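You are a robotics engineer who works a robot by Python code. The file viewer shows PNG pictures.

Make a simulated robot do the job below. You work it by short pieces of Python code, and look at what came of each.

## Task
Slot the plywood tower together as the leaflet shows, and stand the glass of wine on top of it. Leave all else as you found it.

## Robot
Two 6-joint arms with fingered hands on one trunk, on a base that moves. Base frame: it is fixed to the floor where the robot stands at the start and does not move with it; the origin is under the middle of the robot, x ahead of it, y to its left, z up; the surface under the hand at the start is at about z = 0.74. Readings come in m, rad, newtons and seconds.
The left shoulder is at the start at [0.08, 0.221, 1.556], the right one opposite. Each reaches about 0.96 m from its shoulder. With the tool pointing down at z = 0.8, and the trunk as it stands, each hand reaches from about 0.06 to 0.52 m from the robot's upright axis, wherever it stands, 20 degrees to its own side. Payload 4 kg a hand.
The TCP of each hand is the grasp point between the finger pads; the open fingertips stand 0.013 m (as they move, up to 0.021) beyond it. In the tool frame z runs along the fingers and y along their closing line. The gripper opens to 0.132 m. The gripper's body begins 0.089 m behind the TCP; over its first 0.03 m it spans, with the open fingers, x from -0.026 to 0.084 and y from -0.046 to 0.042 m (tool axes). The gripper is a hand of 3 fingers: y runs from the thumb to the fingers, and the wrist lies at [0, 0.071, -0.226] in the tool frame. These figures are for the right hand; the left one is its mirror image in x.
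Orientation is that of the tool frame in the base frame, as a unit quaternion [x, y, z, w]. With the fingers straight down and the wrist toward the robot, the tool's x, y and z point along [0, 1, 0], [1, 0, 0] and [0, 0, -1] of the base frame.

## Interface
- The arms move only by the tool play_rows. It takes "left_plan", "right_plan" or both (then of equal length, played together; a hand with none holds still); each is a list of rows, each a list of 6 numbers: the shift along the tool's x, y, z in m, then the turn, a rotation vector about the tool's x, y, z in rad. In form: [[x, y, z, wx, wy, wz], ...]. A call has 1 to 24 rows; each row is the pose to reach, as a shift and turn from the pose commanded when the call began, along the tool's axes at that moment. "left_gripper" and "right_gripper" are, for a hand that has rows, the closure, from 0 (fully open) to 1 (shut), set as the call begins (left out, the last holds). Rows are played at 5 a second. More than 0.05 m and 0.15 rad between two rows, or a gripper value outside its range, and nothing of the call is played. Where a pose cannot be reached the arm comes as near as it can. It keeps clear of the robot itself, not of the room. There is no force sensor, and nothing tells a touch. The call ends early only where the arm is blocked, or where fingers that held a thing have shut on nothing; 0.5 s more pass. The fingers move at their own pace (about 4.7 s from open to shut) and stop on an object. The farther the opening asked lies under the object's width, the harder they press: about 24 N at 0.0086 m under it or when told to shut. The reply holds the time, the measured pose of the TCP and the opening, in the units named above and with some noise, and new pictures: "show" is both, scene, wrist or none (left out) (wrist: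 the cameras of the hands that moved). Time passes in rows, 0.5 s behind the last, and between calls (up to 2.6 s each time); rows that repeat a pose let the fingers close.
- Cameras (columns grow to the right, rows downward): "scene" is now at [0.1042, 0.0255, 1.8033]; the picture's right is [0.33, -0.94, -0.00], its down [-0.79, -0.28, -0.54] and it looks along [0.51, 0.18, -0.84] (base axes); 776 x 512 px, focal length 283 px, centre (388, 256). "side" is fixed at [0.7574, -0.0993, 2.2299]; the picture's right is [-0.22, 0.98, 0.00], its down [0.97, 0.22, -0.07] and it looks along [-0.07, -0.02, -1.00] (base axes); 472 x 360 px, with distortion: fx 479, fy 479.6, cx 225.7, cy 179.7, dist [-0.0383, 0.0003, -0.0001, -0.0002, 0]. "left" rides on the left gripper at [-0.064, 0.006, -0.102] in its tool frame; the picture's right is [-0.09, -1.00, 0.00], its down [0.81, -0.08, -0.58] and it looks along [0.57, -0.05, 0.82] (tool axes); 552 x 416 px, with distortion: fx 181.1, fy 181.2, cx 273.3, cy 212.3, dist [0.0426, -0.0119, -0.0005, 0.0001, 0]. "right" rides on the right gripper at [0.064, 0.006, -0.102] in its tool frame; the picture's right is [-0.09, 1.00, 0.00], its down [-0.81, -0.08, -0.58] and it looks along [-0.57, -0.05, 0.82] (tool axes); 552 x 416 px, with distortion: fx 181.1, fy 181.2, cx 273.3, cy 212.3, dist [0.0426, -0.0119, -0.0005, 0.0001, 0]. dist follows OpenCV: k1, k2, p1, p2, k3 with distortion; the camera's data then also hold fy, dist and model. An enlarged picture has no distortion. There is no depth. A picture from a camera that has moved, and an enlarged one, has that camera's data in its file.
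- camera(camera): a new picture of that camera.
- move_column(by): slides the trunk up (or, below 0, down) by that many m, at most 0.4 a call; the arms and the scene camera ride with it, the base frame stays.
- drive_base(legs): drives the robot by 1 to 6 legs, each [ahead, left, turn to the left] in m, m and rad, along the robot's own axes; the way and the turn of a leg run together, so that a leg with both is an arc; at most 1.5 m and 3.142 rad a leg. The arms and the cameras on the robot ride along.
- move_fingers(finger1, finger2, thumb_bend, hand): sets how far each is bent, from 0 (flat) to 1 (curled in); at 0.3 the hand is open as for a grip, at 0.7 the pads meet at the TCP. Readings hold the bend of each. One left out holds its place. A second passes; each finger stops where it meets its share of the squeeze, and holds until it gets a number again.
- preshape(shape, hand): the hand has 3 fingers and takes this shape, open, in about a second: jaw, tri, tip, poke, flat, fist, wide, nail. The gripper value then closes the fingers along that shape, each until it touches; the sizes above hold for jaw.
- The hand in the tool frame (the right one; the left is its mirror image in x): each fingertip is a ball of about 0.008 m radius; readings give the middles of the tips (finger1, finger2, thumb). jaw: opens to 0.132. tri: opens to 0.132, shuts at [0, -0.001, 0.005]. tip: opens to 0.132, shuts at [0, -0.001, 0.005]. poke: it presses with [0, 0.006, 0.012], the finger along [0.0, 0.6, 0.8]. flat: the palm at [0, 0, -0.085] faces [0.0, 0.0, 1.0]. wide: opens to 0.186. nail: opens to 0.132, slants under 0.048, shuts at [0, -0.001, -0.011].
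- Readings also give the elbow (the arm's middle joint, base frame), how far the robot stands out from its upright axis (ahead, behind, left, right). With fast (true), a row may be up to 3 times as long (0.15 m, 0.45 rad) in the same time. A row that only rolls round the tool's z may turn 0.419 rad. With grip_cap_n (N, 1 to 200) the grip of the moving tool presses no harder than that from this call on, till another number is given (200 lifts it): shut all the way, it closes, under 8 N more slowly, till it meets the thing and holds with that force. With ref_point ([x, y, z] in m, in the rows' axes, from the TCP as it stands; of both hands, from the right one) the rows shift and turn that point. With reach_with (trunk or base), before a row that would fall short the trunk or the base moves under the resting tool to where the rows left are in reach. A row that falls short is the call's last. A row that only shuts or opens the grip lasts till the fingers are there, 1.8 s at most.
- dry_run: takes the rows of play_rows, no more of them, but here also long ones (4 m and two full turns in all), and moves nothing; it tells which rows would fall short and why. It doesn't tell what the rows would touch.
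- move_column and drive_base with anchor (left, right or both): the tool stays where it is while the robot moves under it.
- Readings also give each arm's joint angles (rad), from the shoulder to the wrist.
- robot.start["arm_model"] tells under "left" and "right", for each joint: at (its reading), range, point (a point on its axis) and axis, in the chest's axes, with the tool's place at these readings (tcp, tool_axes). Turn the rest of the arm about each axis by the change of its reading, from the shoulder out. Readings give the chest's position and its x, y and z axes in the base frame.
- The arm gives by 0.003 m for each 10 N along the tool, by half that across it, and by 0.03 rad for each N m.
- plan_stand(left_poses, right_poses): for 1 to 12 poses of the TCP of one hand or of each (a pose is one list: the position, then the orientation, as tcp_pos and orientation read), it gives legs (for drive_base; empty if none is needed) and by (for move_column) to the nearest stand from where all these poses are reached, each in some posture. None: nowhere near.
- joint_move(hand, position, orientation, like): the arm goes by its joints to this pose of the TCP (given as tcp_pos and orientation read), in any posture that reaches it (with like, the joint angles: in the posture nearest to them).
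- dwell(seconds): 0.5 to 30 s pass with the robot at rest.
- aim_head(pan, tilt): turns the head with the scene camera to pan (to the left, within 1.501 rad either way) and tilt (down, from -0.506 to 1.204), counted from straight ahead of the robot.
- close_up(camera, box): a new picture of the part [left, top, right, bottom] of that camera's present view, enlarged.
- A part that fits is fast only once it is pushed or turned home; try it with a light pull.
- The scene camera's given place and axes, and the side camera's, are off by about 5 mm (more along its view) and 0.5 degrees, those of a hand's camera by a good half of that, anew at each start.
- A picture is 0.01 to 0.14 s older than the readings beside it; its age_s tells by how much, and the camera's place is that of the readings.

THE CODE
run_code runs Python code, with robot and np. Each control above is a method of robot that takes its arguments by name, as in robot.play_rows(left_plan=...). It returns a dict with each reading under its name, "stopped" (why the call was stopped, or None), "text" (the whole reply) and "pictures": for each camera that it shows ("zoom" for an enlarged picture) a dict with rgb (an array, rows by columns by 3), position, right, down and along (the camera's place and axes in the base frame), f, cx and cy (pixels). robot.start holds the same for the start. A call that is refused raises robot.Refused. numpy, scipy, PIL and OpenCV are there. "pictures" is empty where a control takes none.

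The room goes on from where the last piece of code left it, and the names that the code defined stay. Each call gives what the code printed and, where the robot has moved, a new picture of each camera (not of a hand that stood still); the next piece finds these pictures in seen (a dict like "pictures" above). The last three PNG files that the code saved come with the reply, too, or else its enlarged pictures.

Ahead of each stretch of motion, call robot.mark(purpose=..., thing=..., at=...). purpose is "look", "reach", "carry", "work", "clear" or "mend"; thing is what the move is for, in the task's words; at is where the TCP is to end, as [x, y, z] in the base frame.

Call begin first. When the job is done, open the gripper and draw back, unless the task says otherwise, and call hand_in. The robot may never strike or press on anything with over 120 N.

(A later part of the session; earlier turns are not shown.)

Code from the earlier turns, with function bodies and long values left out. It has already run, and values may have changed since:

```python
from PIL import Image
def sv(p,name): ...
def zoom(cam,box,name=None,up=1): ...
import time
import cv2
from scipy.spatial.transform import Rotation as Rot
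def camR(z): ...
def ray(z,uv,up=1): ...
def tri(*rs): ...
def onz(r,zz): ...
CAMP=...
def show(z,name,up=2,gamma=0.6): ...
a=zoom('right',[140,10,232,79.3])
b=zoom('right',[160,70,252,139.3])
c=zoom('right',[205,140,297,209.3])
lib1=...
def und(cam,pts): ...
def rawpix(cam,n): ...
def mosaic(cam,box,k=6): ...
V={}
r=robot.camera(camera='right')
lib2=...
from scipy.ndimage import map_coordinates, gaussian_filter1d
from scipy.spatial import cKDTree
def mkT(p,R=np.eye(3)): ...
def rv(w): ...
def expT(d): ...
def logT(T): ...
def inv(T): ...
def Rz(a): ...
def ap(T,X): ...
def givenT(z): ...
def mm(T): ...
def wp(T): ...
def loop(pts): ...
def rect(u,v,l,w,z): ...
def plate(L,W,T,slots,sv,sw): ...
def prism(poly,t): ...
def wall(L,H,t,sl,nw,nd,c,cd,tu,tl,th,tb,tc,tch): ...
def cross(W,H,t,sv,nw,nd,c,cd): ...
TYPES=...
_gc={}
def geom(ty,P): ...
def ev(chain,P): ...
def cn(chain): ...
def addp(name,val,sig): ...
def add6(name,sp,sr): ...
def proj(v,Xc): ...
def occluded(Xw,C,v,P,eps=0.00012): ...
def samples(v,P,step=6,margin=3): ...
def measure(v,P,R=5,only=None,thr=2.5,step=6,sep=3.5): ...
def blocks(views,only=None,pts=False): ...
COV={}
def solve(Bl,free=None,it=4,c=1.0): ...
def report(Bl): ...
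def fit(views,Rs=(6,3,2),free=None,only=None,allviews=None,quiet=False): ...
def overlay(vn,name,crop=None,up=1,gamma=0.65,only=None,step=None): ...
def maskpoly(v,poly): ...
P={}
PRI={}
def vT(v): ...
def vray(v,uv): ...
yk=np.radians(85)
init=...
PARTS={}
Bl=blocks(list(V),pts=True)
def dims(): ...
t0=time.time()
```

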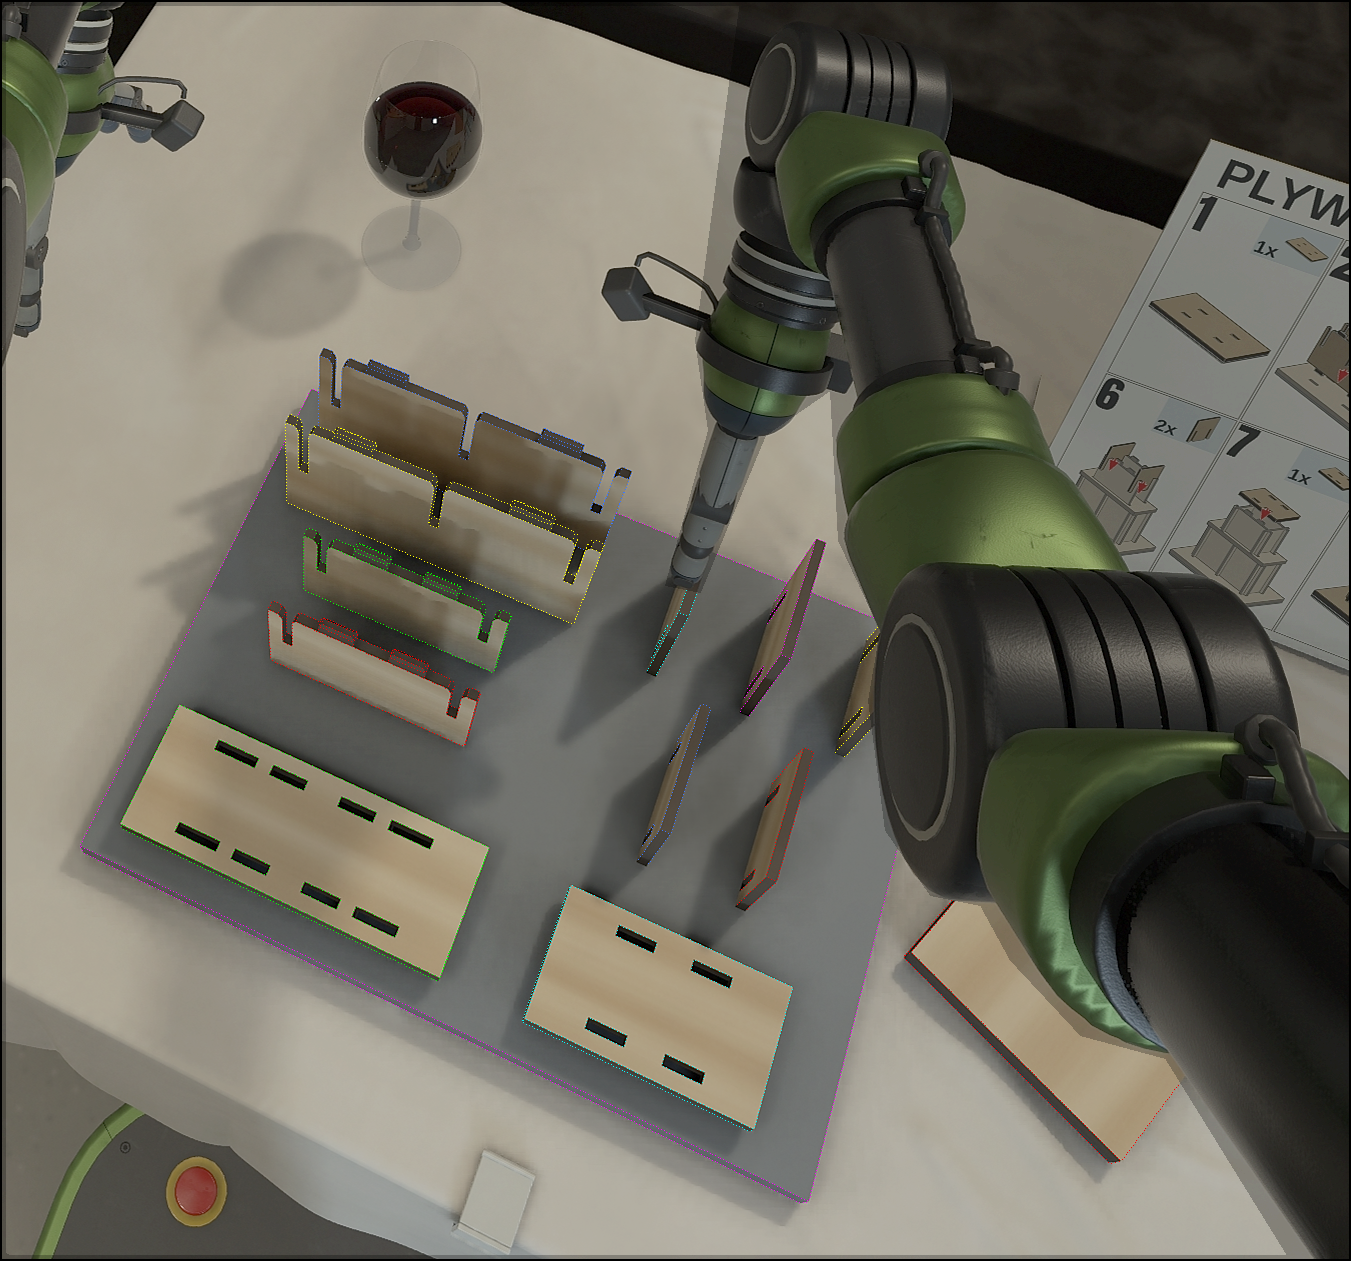

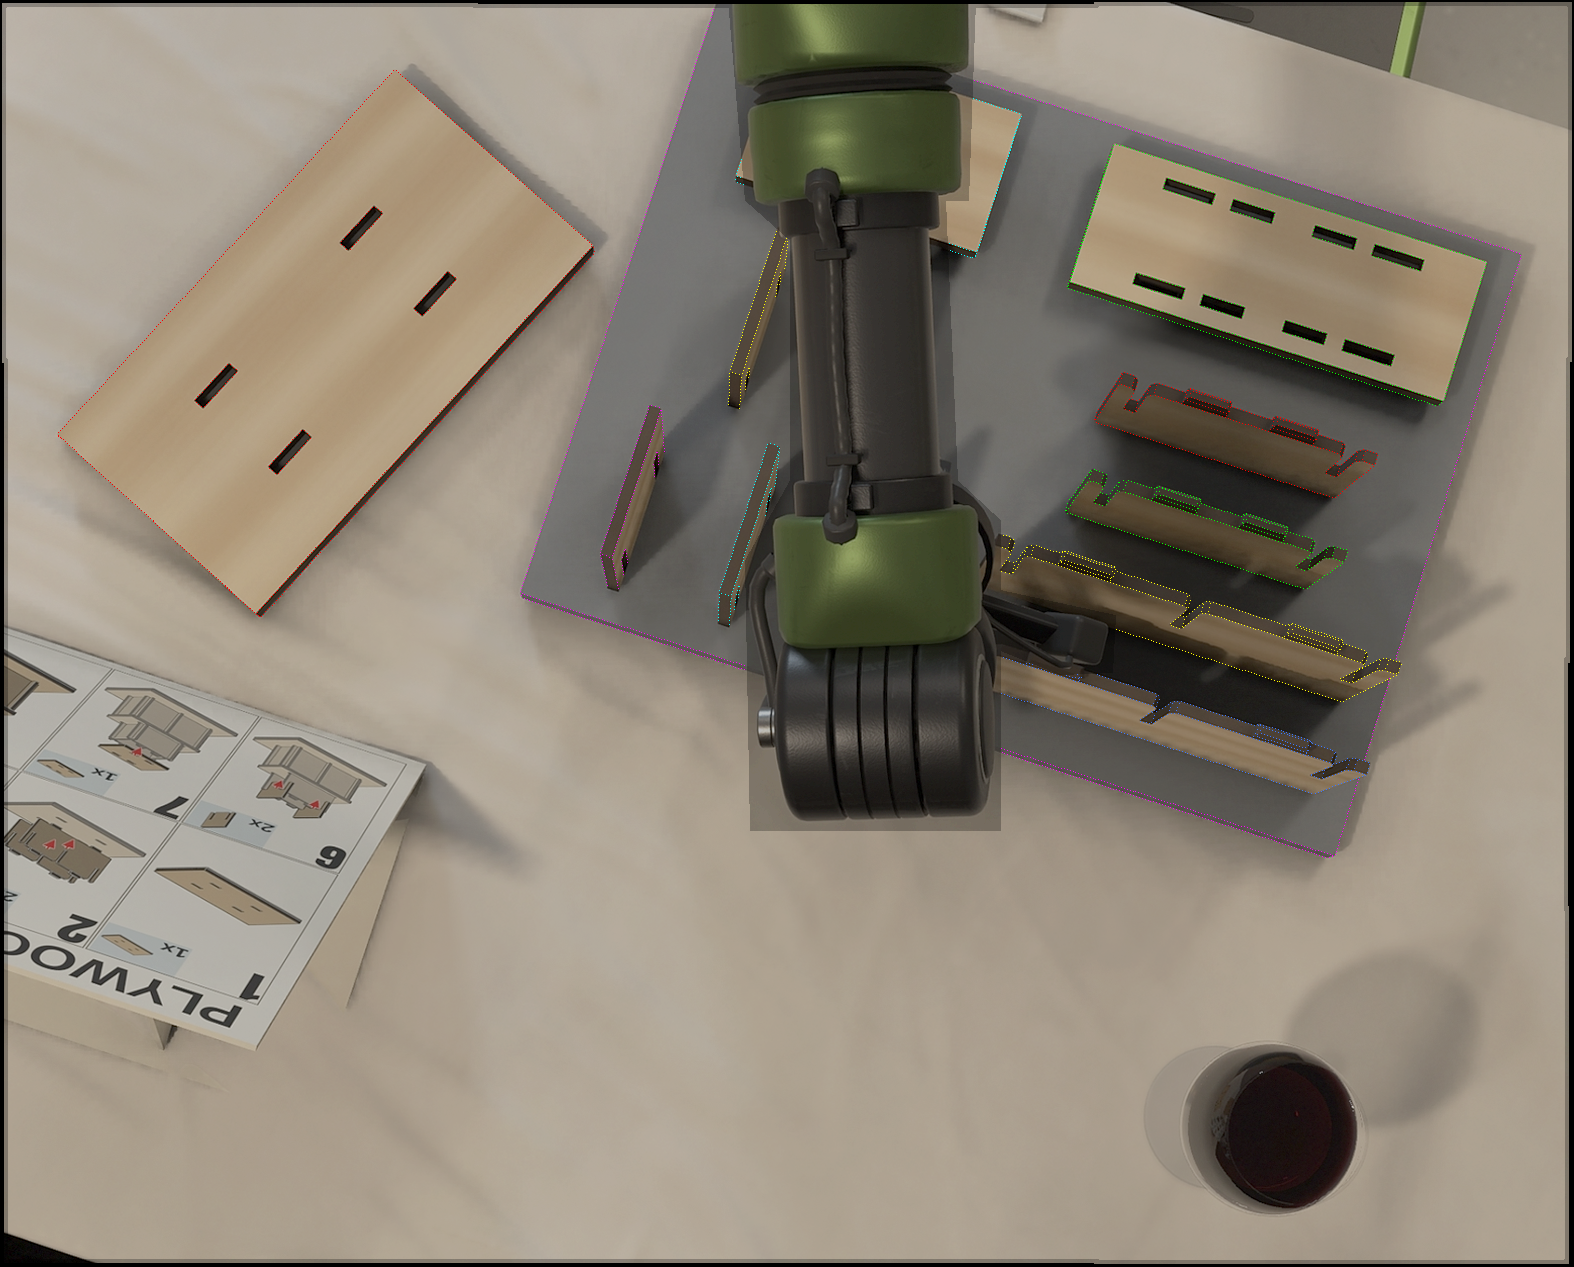

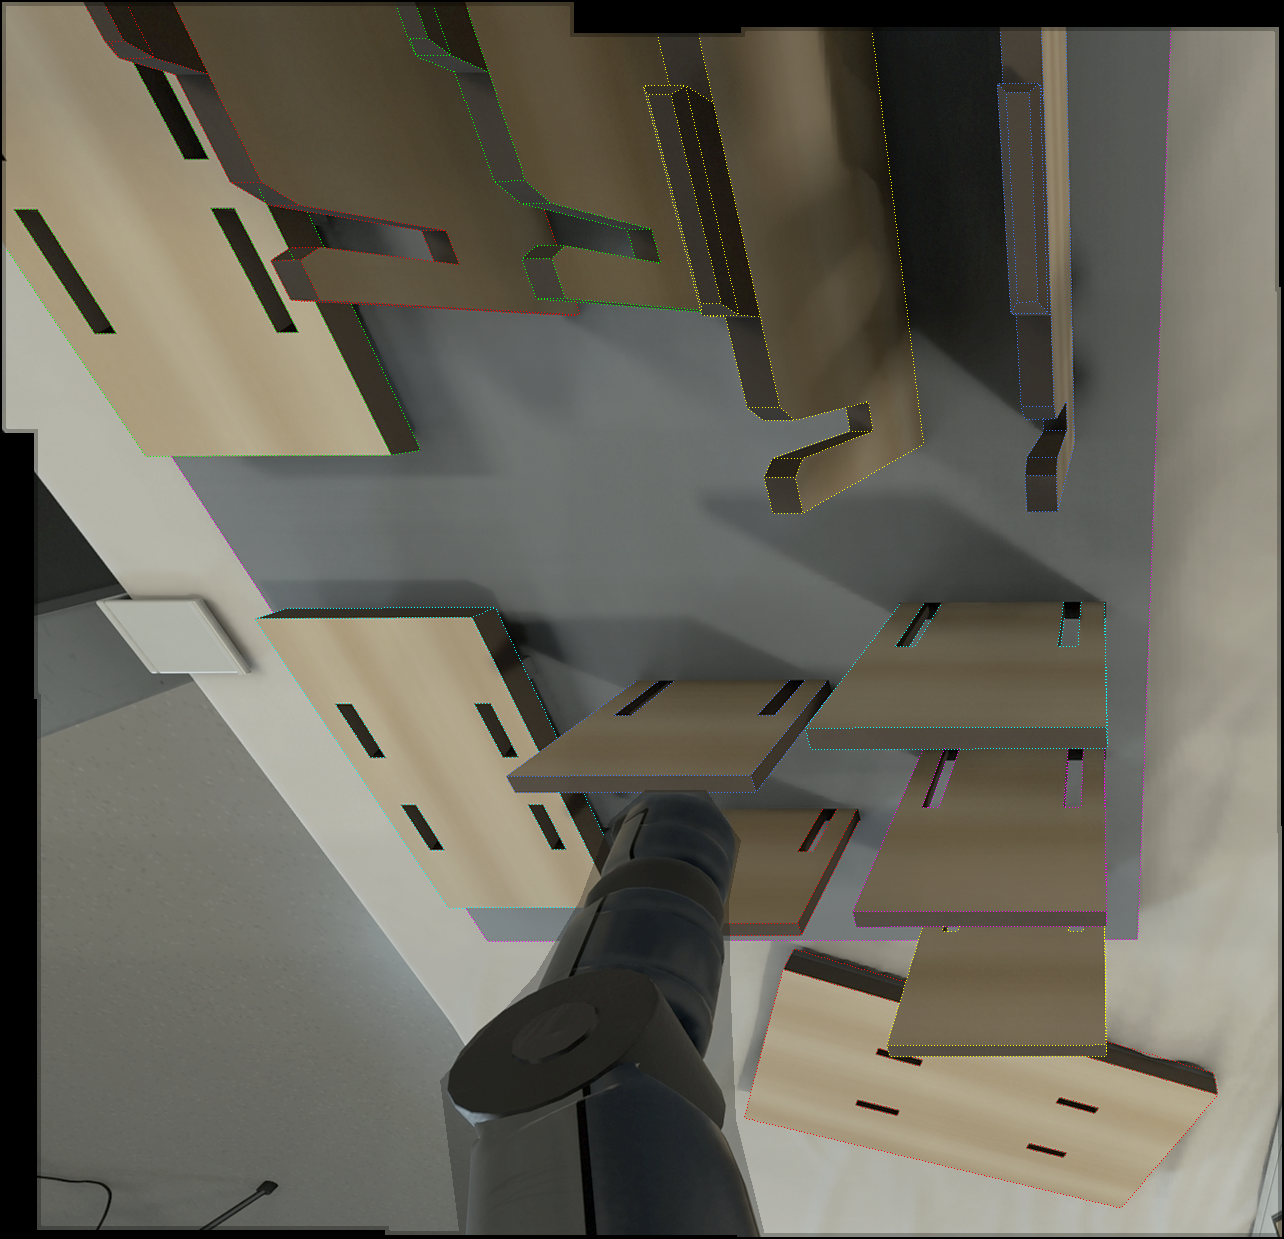

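```python
for k,val in dict(Lb=260,Wb=140,tuL=56,sv=26,Ld=200,Wd=76,Td=12,tuS=22,Lr=130,Tr=12,Lk=440,Wk=330,Ll=200,t=6,nuL=88,tlL=26,Ls=130,nuS=53,tlS=22,Wc=76).items(): addp(k,val/1000,0.00003)
for k,val in dict(HcL=119.8,HcS=89.8,tbL=11.4,tbS=11.4).items(): addp(k,val/1000,0.001)
fit(list(V),(2,2));dims()
lib3='''
AM=robot.start['arm_model']
def fk(q,hand='right',all=False):
    m=AM[hand];T=np.eye(4);pts=[];axs=[]
    for i in range(7):
        p=np.array(m['point'][i]);a=np.array(m['axis'][i]);pts.append(ap(T,p));axs.append(T[:3,:3]@a)
        if i==2: continue
        R=rv(a/np.linalg.norm(a)*(q[i]-m['at'][i]));T=T@mkT(p-R@p,R)
    U,S,Vt=np.linalg.svd(np.array(m['tool_axes']).T)
    Tt=T@mkT(m['tcp'],U@Vt)
    return (Tt,np.array(pts),np.array(axs)) if all else Tt
def chestT(r):
    U,S,Vt=np.linalg.svd(np.array(r['chest axes']).T);return mkT(r['chest position'],U@Vt)
def tcpT(r,hand='right'): return mkT(r[hand+'_tcp_pos'],Rot.from_quat(r[hand+'_orientation']).as_matrix())
def ik(Tw,q0,C,hand='right',n=60):
    Tg=inv(C)@Tw;q=np.array(q0,float)
    for _ in range(n):
        T,p,a=fk(q,hand,True);e=np.r_[Tg[:3,3]-T[:3,3],0.3*cv2.Rodrigues(Tg[:3,:3]@T[:3,:3].T)[0].ravel()]
        if np.linalg.norm(e)<1e-5:break
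        J=np.r_[np.cross(a,T[:3,3]-p).T,0.3*a.T];d=J.T@np.linalg.solve(J@J.T+1e-5*np.eye(6),e);q+=d*min(1,0.4/np.abs(d).max())
    return q,np.linalg.norm(e)
def margin(q,hand='right'):
    r=np.array(AM[hand]['range']);m=np.minimum(q-r[:,0],r[:,1]-q);m[2]=9;return m.min()
def down(psi):
    a=np.radians(psi);y=np.array([np.cos(a),np.sin(a),0]);z=np.array([0,0,-1.]);return np.stack([np.cross(y,z),y,z],1)
'''
open('lib3.py','w').write(lib3); exec(lib3)
S0=robot.start;C0=chestT(S0);q0=np.array(S0['right_joint angles'])
print(mm(inv(tcpT(S0))@C0@fk(q0)))
def sweep(p,psis,C=C0):
    out={}
    q,e=ik(mkT(p,down(0)),q0,C)
    for ps in psis:
        qq=q.copy()
        for a in np.linspace(0,ps,int(abs(ps)/10)+2): qq,e=ik(mkT(p,down(a)),qq,C)
        print('  ',p,ps,np.round(np.delete(qq,2),2),'margin %.2f'%margin(qq),'' if e<1e-4 else 'FAIL %.3f'%e)
for n,p,ps in [('LW2',[0.5655,0.082,0.865],[-5,175,-185]),('LW2up',[0.5655,0.082,1.0],[-5,175,-185]),('LW1up',[0.5155,0.087,1.0],[-5,175,-185]),('tower',[0.46,-0.368,0.865],[61,-119,241]),('tower',[0.46,-0.368,1.0],[61,-119,241]),('CL',[0.52,-0.13,0.85],[85,-95]),('CL',[0.52,-0.13,1.0],[85,-95]),('tower far',[0.537,-0.41,1.0],[-29,151,-209]),('tower far',[0.537,-0.41,0.865],[-29,151,-209]),('tower near',[0.383,-0.325,1.0],[-29,151,-209]),('tower near',[0.383,-0.325,0.865],[-29,151,-209]),('tower far',[0.507,-0.394,1.08],[-29,151,-209]),('tower near',[0.414,-0.342,1.08],[-29,151,-209]),('deck',[0.322,0.104,0.78],[-5,175,-185]),('roof',[0.303,-0.11,0.78],[-5,175,-185]),('SW2',[0.466,0.091,0.835],[-5,175,-185]),('SW2',[0.466,0.091,0.9],[-5,175,-185])]:
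    print(n);sweep(p,ps)
```

```text
sc0 base 112/136 0.06; deck 339/341 0.09; roof 200/244 0.10; rack 403/444 0.07; LW1 234/280 0.09; LW2 191/228 0.10; SW1 114/165 0.08; SW2 120/169 0.08; CL1 22/37 0.04; CL2 70/92 0.05; CL3 34/36 0.09; CS1 61/72 0.08; CS2 67/73 0.06
sd0 base 438/439 0.10; deck 327/382 0.06; roof 68/68 0.09; rack 463/489 0.09; LW1 188/247 0.08; LW2 162/208 0.09; SW1 126/187 0.05; SW2 133/184 0.08; CL2 64/74 0.05; CL3 71/77 0.04; CS2 64/71 0.10
r0 base 210/236 0.10; deck 284/294 0.08; roof 281/294 0.08; rack 235/235 0.06; LW1 285/429 0.07; LW2 237/377 0.13; SW1 191/330 0.07; SW2 138/242 0.07; CL1 183/213 0.12; CL2 201/217 0.07; CL3 128/136 0.09; CS1 167/171 0.11; CS2 85/85 0.09
{'Lb': ((259.98), (0.03)), 'Wb': ((140.01), (0.03)), 'Tb': ((15.82), (0.17)), 'tuL': ((55.99), (0.02)), 'slL': ((26.56), (0.12)), 'sv': ((25.99), (0.01)), 'sw': ((6.21), (0.06)), 'Ld': ((200.01), (0.03)), 'Wd': ((76.01), (0.03)), 'Td': ((12.0), (0.03)), 'slLd': ((26.62), (0.05)), 'tuS': ((22.01), (0.02)), 'slS': ((22.58), (0.07)), 'swd': ((6.25), (0.02)), 'Lr': ((130.0), (0.03)), 'Tr': ((12.0), (0.03)), 'slSr': ((22.51), (0.08)), 'Lk': ((440.0), (0.03)), 'Wk': ((330.0), (0.03)), 'Tk': ((17.59), (0.48)), 'Ll': ((200.0), (0.03)), 'Hl': ((119.88), (0.26)), 't': ((5.99), (0.01)), 'nuL': ((87.99), (0.02)), 'nw': ((6.43), (0.02)), 'ndL': ((60.37), (0.13)), 'c': ((2.46), (0.02)), 'cd': ((6.17), (0.08)), 'tlL': ((26.01), (0.02)), 'th': ((11.43), (0.03)), 'tbL': ((11.4), (1.0)), 'tc': ((1.38), (0.01)), 'tch': ((2.42), (0.09)), 'Ls': ((130.01), (0.03)), 'Hs': ((89.81), (0.15)), 'nuS': ((52.99), (0.02)), 'ndS': ((45.38), (0.06)), 'tlS': ((22.01), (0.03)), 'tbS': ((11.4), (1.0)), 'Wc': ((76.02), (0.02)), 'HcL': ((119.79), (0.98)), 'ndcL': ((60.36), (0.99)), 'HcS': ((89.79), (0.98)), 'ndcS': ((45.28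), (0.99))}
mm[-1.86 -3.32 -2.31] deg[-0.26 0.04 0.12]
LW2
   [0.5655, 0.082, 0.865] -5 [-0.49  0.97 -0.07  0.33 -1.51  0.44] margin -0.10 FAIL 0.064
   [0.5655, 0.082, 0.865] 175 [-0.64  0.99 -0.32 -1.33 -0.46 -1.23] margin -0.35 
   [0.5655, 0.082, 0.865] -185 [-0.64  0.99 -0.32  4.95 -0.46 -1.23] margin -2.09 
LW2up
   [0.5655, 0.082, 1.0] -5 [-0.49  0.83  0.54  0.39 -1.95  0.62] margin 0.05 
   [0.5655, 0.082, 1.0] 175 [-0.64  0.38  1.31 -0.48 -1.18 -2.34] margin 0.66 
   [0.5655, 0.082, 1.0] -185 [-0.64  0.38  1.31 -0.48 -1.18  3.94] margin -0.94 
LW1up
   [0.5155, 0.087, 1.0] -5 [-0.54  0.62  0.93  0.45 -2.1   0.74] margin -0.09 
   [0.5155, 0.087, 1.0] 175 [-0.71  0.28  1.46 -0.51 -1.25 -2.3 ] margin 0.70 
   [0.5155, 0.087, 1.0] -185 [-0.71  0.28  1.46 -0.51 -1.25  3.98] margin -0.98 
tower
   [0.46, -0.368, 0.865] 61 [ 0.2   0.15  1.24 -0.66 -1.62 -1.22] margin 0.39 
   [0.46, -0.368, 0.865] -119 [ 0.54  0.09  1.31  0.7  -1.46  1.43] margin 0.54 
   [0.46, -0.368, 0.865] 241 [ 0.54  0.09  1.31  0.7  -1.46 -4.85] margin -1.85 
tower
   [0.46, -0.368, 1.0] 61 [ 0.2   0.11  1.68 -0.72 -1.93 -1.48] margin 0.07 
   [0.46, -0.368, 1.0] -119 [ 0.54  0.06  1.74  0.71 -1.77  1.69] margin 0.24 
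   [0.46, -0.368, 1.0] 241 [ 0.54  0.06  1.74  0.71 -1.77 -4.59] margin -1.59 
CL
   [0.52, -0.13, 0.85] 85 [-0.35  0.34  0.93 -0.62 -1.6  -1.04] margin 0.41 
   [0.52, -0.13, 0.85] -95 [-0.05  0.2   1.12  0.72 -1.3   1.51] margin 0.71 
CL
   [0.52, -0.13, 1.0] 85 [-0.35  0.25  1.49 -0.69 -1.98 -1.34] margin 0.02 
   [0.52, -0.13, 1.0] -95 [-0.05  0.14  1.64  0.69 -1.65  1.81] margin 0.36 
tower far
   [0.537, -0.41, 1.0] -29 [ 0.41  0.53  1.08  0.09 -2.3   0.14] margin -0.29 
   [0.537, -0.41, 1.0] 151 [ 0.37  0.12  1.67 -0.1  -1.1  -2.99] margin 0.01 
   [0.537, -0.41, 1.0] -209 [ 0.37  0.12  1.67 -0.1  -1.1   3.29] margin -0.29 
tower far
   [0.537, -0.41, 0.865] -29 [ 0.41  0.79  0.18  0.06 -1.67  0.08] margin 0.15 FAIL 0.022
   [0.537, -0.41, 0.865] 151 [ 0.37  1.12 -0.81 -2.91 -0.39 -0.11] margin -0.84 
   [0.537, -0.41, 0.865] -209 [ 0.37  1.12 -0.81  3.37 -0.39 -0.11] margin -0.84 
tower near
   [0.383, -0.325, 1.0] -29 [ 0.36  0.03  1.78  0.15 -2.49  0.24] margin -0.49 
   [0.383, -0.325, 1.0] 151 [ 0.28 -0.35  2.13 -0.16 -1.1  -2.89] margin 0.11 
   [0.383, -0.325, 1.0] -209 [ 0.28 -0.35  2.13 -0.16 -1.1   3.39] margin -0.39 
tower near
   [0.383, -0.325, 0.865] -29 [ 0.36  0.05  1.35  0.11 -2.1   0.17] margin -0.09 
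   [0.383, -0.325, 0.865] 151 [ 0.28 -0.31  1.71 -0.22 -0.72 -2.8 ] margin 0.20 
   [0.383, -0.325, 0.865] -209 [ 0.28 -0.31  1.71 -0.22 -0.72  3.48] margin -0.48 
tower far
   [0.507, -0.394, 1.08] -29 [ 0.4   0.44  1.45  0.13 -2.59  0.19] margin -0.58 
   [0.507, -0.394, 1.08] 151 [ 0.36  0.08  1.96 -0.1  -1.35 -3.01] margin -0.01 
   [0.507, -0.394, 1.08] -209 [ 0.36  0.08  1.96 -0.1  -1.35  3.27] margin -0.27 
tower near
   [0.414, -0.342, 1.08] -29 [ 0.37  0.17  1.85  0.2  -2.7   0.29] margin -0.69 
   [0.414, -0.342, 1.08] 151 [ 0.31 -0.2   2.25 -0.13 -1.37 -2.96] margin 0.04 
   [0.414, -0.342, 1.08] -209 [ 0.31 -0.2   2.25 -0.13 -1.37  3.32] margin -0.32 
deck
   [0.322, 0.104, 0.78] -5 [-0.8   0.41  0.58  0.52 -1.49  0.7 ] margin 0.52 
   [0.322, 0.104, 0.78] 175 [-1.09  0.87 -0.58 -1.59 -0.64 -0.46] margin -0.62 
   [0.322, 0.104, 0.78] -185 [-1.09  0.12  1.   -0.79 -0.99  4.73] margin -1.73 
roof
   [0.303, -0.11, 0.78] -5 [-0.35 -0.06  1.21  0.28 -1.79  0.4 ] margin 0.21 
   [0.303, -0.11, 0.78] 175 [-0.66 -0.36  1.47 -0.74 -0.7  -1.91] margin 0.79 
   [0.303, -0.11, 0.78] -185 [-0.66 -0.36  1.47 -0.74 -0.7   4.37] margin -1.37 
SW2
   [0.466, 0.091, 0.835] -5 [-0.59  0.77  0.14  0.41 -1.5   0.52] margin 0.11 FAIL 0.029
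   [0.466, 0.091, 0.835] 175 [-0.79  0.27  0.98 -0.69 -0.89 -1.91] margin 0.95 
   [0.466, 0.091, 0.835] -185 [-0.79  1.   -0.56  4.63 -0.52 -0.73] margin -1.76 
SW2
   [0.466, 0.091, 0.9] -5 [-0.59  0.56  0.72  0.43 -1.84  0.67] margin 0.17 
   [0.466, 0.091, 0.9] 175 [-0.79  0.2   1.28 -0.6  -1.07 -2.08] margin 0.92 
   [0.466, 0.091, 0.9] -185 [-0.79  0.2   1.28 -0.6  -1.07  4.21] margin -1.20
at 0 s; pictures: none, as the robot has not moved
```

```python
print('leaflet top-left',tri(vray(V['sd0'],(258,1050)),vray(V['sc0'],(1212,140))))
print('leaflet bottom-left',onz(vray(V['sd0'],(428,763)),0.742))
zz=zoom('scene',[505,235,680,360]);zz['chain']=V['sc0']['chain']
print('leaflet br',onz(vray(zz,(488,497)),0.742),'tr',onz(vray(zz,(719,227)),0.96))
print('foot',onz(vray(V['sc0'],(411,248)),0.744),'rim',tri(vray(V['sc0'],(428,82)),vray(V['sd0'],(1292,1135))))
lib4='''
def prof(x,a=0.3):
    x=np.clip(x,0,1);g=np.linspace(0,1,401);v=np.ones_like(g)
    m=g<a;v[m]=np.sin(np.pi/2*g[m]/a)**2;m=g>1-a;v[m]=np.sin(np.pi/2*(1-g[m])/a)**2
    s=np.r_[0,np.cumsum((v[1:]+v[:-1])/2)];return np.interp(x,g,s/s[-1])
def path(T0,moves,turns=(),n=None):
    # moves: (dp, row0, row1[, ramp]); turns: (world rotvec, row0, row1[, ramp]), overlapping as a person's strokes do
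    n=n or int(max([m[2] for m in moves]+[m[2] for m in turns]));out=[]
    for i in range(1,n+1):
        p=T0[:3,3].copy();R=T0[:3,:3].copy()
        for m in moves:p=p+np.array(m[0])*prof((i-m[1])/(m[2]-m[1]),*(m[3:] or (0.45,)))
        for m in turns:R=rv(np.array(m[0])*prof((i-m[1])/(m[2]-m[1]),*(m[3:] or (0.3,))))@R
        out.append(mkT(p,R))
    return out
def wrot(Ta,Tb): return Rot.from_matrix(Tb[:3,:3]@Ta[:3,:3].T).as_rotvec()
def line(Ta,Tb,n,a=0.45): return path(Ta,[(Tb[:3,3]-Ta[:3,3],0,n,a)],[(wrot(Ta,Tb),0,n,a)])
def rows(Ts): return [[float(x) for x in logT(inv(ST['cmd'])@T)] for T in Ts]
def boxdist(X,ty,T):
    Y=ap(inv(T),X);d=np.full(len(X),9.)
    for lo,hi in geom(ty,P)[1]: 
        q=np.maximum(lo-Y,Y-hi);d=np.minimum(d,np.linalg.norm(np.maximum(q,0),axis=1)+np.minimum(q.max(1),0))
    return d
def partpts(ty):
    E=geom(ty,P)[0];return np.concatenate([a+np.linspace(0,1,int(np.linalg.norm(b-a)/0.004)+2)[:,None]*(b-a) for a,b in E])
def handspheres(gap):
    S=[]
    for x,s in((0.012,1),(-0.012,1),(0,-1)):
        for k in np.linspace(0,1,12): S.append((x,s*((gap/2+0.008)*(1-k)+0.03*k+0.012*np.sin(np.pi*k)),0.005-0.085*k,0.008+0.005*min(1,2*k)))
    S+=[(0.064,0.006,-0.105,0.022),(0,0,-0.12,0.045),(0,0.02,-0.17,0.045),(0,0.071,-0.226,0.075)]
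    return np.array(S)
def clear(Ts,gap=0.03,held=None,skip=()):
    S=handspheres(gap);res={}
    for i,T in enumerate(Ts):
        sets=[('hand',ap(T,S[:,:3]),S[:,3])]
        if held: sets.append((held[0],ap(T@held[1],partpts(PARTS[held[0]][0])),0))
        for sn,X,r in sets:
            ds={nm:(boxdist(X,ty,ev(ch,P))-r).min() for nm,(ty,ch) in PARTS.items() if not(held and nm==held[0]) and nm not in skip}
            ds['glass']=(np.hypot(np.maximum(np.linalg.norm(X[:,:2]-GLASS[:2],axis=1)-0.045,0),np.maximum(X[:,2]-GLASS[2],0))-r).min()
            ds['leaflet']=(cKDTree(LEAF).query(X)[0]-r).min()
            for nm,d in ds.items():
                if d<res.get((sn,nm),(0.04,))[0]:res[(sn,nm)]=(d,i)
    print('clear:',', '.join('%s-%s %.1f@%d'%(a,b,d*1000,i) for (a,b),(d,i) in res.items()))
def check(Ts,dry=True):
    r=ST['r'];q=np.array(r['right_joint angles']);C=chestT(r);ms=[];prev=ST['cmd'];st=[]
    for T in Ts:
        q,e=ik(T,q,C);ms.append(margin(q) if e<1e-4 else -9);d=logT(inv(prev)@T);st.append((np.linalg.norm(d[:3]),np.linalg.norm(d[3:])));prev=T
    print('margins',np.round(ms,2),'qend',np.round(q,2),'max step',np.round(np.max(st,0),3))
    if dry: print('dry:',robot.dry_run(right_plan=rows(Ts[:24]))['text'])
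LOG=[]
def play(Ts,grip=None,**kw):
    if grip is not None: kw['right_gripper']=float(grip)
    r=robot.play_rows(right_plan=rows(Ts),**kw);ST['r']=r;ST['cmd']=Ts[-1];LOG.append((Ts[-1],r))
    print('t %.1f'%r['t'],'stopped:',r['stopped'],'| tcp',np.array(r['right_tcp_pos']),'err(tool)',mm(inv(Ts[-1])@tcpT(r)),'gap',r['right_finger_gap'],'trunk',r['trunk travel left (down, up)'])
    if r['stopped']: print(r['text'])
    return r
'''
open('lib4.py','w').write(lib4); exec(lib4)
ST=dict(r=S0,cmd=mkT(S0['right_tcp_pos'],down(0)))
def W(nm): return ev(PARTS[nm][1],P)
Th=mkT(ap(W('LW2'),np.array([0,0,0.162])),down(175))
Ts=path(ST['cmd'],[(np.r_[(Th-ST['cmd'])[:2,3],0],0,22),([0,0,Th[2,3]-ST['cmd'][2,3]],14,24)],[(wrot(ST['cmd'],Th),0,24,0.14)])
check(Ts)
```

```text
leaflet top-left (array([ 0.8146, -0.2805,  1.0041]), [np.float64(0.8), np.float64(0.8)])
leaflet bottom-left [ 0.6626 -0.2672  0.742 ]
leaflet br [ 0.6268 -0.6873  0.742 ] tr [ 0.8143 -0.7392  0.96  ]
foot [0.7476 0.1711 0.744 ] rim (array([0.7509, 0.1711, 0.9398]), [np.float64(0.6), np.float64(0.6)])
margins [0.01 0.01 0.   0.01 0.02 0.04 0.06 0.09 0.13 0.17 0.22 0.27 0.33 0.39 0.45 0.52 0.6  0.68 0.76 0.85 0.93 0.88 0.81 0.79] qend [-0.64  0.41  0.    1.05 -0.55 -0.97 -2.21] max step [0.011 0.148]
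dry: every row is in reach
right fingertips at the last pose, as now bent (base frame): [[0.489, 0.076, 0.92], [0.492, 0.1, 0.92], [0.639, 0.075, 0.921]]
at 0 s; pictures: scene, side, 052_zoom.png
```

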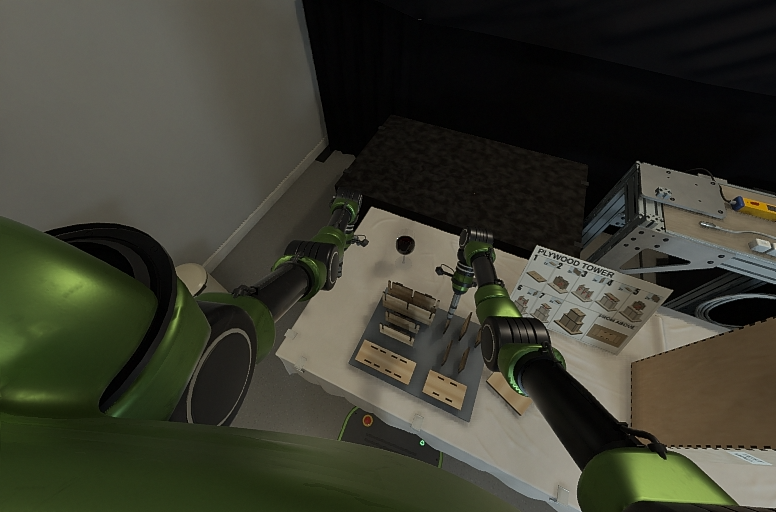

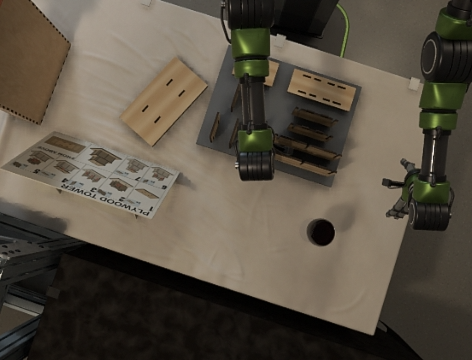

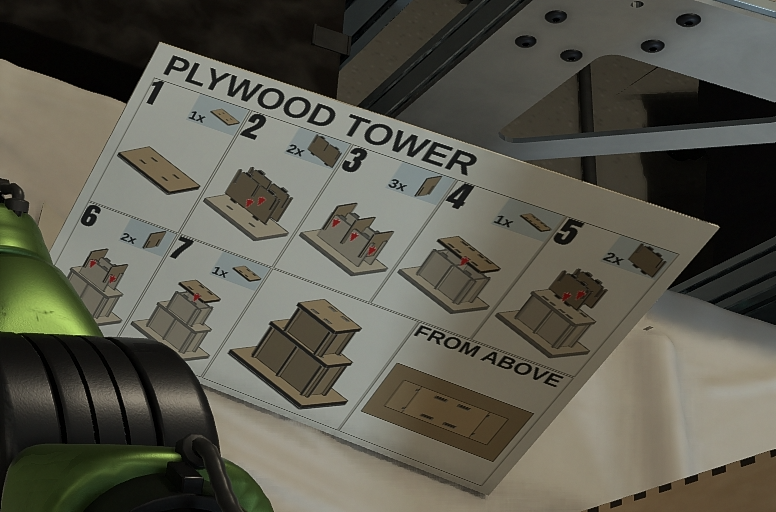

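```python
GLASS=np.array([0.749,0.171,0.94])
a,b,c_=np.array([0.6626,-0.2672,0.742]),np.array([0.6268,-0.6873,0.742]),np.array([0.8146,-0.2805,1.004])
LEAF=np.array([a+s*(b-a)+u*(c_-a) for s in np.linspace(0,1,50) for u in np.linspace(0,1,35)])
clear(Ts,0.1)
robot.mark(purpose='reach',thing='first long wall of the plywood tower',at=[float(x) for x in ap(W('LW2'),np.array([0,0,0.1]))])
r=play(Ts,0.79);print(r['text'])
```

```text
clear: hand-LW2 33.4@14, hand-LW1 24.6@19
t 5.3 stopped: None | tcp [0.5649 0.0813 0.9242] err(tool) mm[1.09 0.59 -1.67] deg[-0.07 0.25 0.11] gap 0.0277 trunk [-0.809, 0.031]
t: 5.3
left_tcp_pos: [0.5868, 0.3453, 0.9351]
left_orientation: [0.707, 0.707, -0.001, -0.001]
left_finger_gap: 0.1318
left_shape: jaw
left_bend: [0.3, 0.3, 0.3]
left_fingertips: [[-0.0123, 0.0742, 0.0048], [0.0118, 0.0736, 0.0049], [-0.0002, -0.0754, 0.0042]]
left_joint angles: [0.213, 0.691, 0.0, 0.606, -0.148, -1.979, -0.223]
left_elbow: [0.3418, 0.2781, 1.2932]
right_tcp_pos: [0.5649, 0.0813, 0.9242]
right_orientation: [-0.675, 0.738, -0.001, -0.002]
right_finger_gap: 0.0277
right_shape: jaw
right_bend: [0.62, 0.62, 0.62]
right_fingertips: [[0.0121, 0.0213, 0.0058], [-0.0122, 0.0207, 0.0054], [-0.0002, -0.0231, 0.0043]]
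right_joint angles: [-0.646, 0.391, 0.0, 1.077, -0.548, -0.984, -2.215]
right_elbow: [0.2209, -0.1135, 1.225]
right joints allow a turn about the tool's z of: [1.222, -0.524]
trunk travel left (down, up): [-0.809, 0.031]
robot x, y, heading: [-0.0026, -0.003, -0.001]
stands out: [0.718, 0.29, 0.393, 0.319]
chest position: [0.0049, 0.003, 1.556]
chest axes: [[1.0, 0.0, -0.0031], [0.0, 1.0, -0.0013], [0.0031, 0.0013, 1.0]]
head pan, tilt: [0.339, 0.991]
at 5 s; pictures: scene, right, side
```

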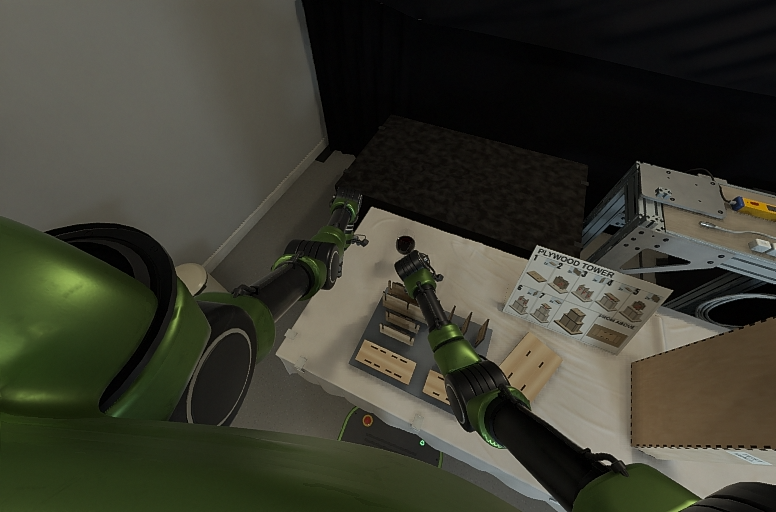

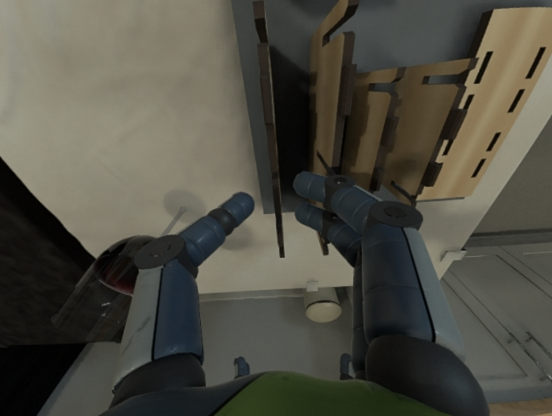

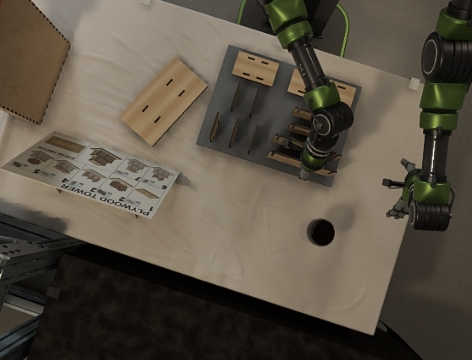

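```python
lib5='''
def addview(name,cam,box,k=6,parts=None):
    v=mosaic(cam,box,k);v['parts']=dict(parts or PARTS);v['r']=ST['r'];v['cmd']=ST['cmd']
    if cam=='side': v['chain']=V['sd0']['chain']
    elif cam=='scene':
        add6('n_'+name,0.0007,0.002);v['chain']=[givenT(v),'n_'+name,'scene']
    else:
        add6('n_'+name,0.0004,0.001);v['chain']=[givenT(v),'n_'+name,'HEr']
    V[name]=v;return v
'''
exec(lib5)
v=addview('r1','right',[110,0,552,320],4)
v2=addview('sd1','side',[110,45,370,200])
v3=addview('sc1','scene',[340,240,575,430])
for n in('r0','r1'): print(mm(inv(tcpT(V[n].get('r',S0)))@givenT(V[n])))
print(mm(inv(givenT(V['sc0']))@givenT(V['sc1'])))
overlay('r1','a.png',step=3);overlay('sd1','b.png',step=3);overlay('sc1','c.png',step=3)
```

```text
mm[64.85 5.46 -102.52] deg[-26.66 -28.94 92.21]
mm[62.95 6.39 -102.72] deg[-26.44 -29.13 91.85]
mm[-0.95 0.25 -0.16] deg[0.01 0.03 -0.02]
at 5 s; pictures: a.png, b.png, c.png
```

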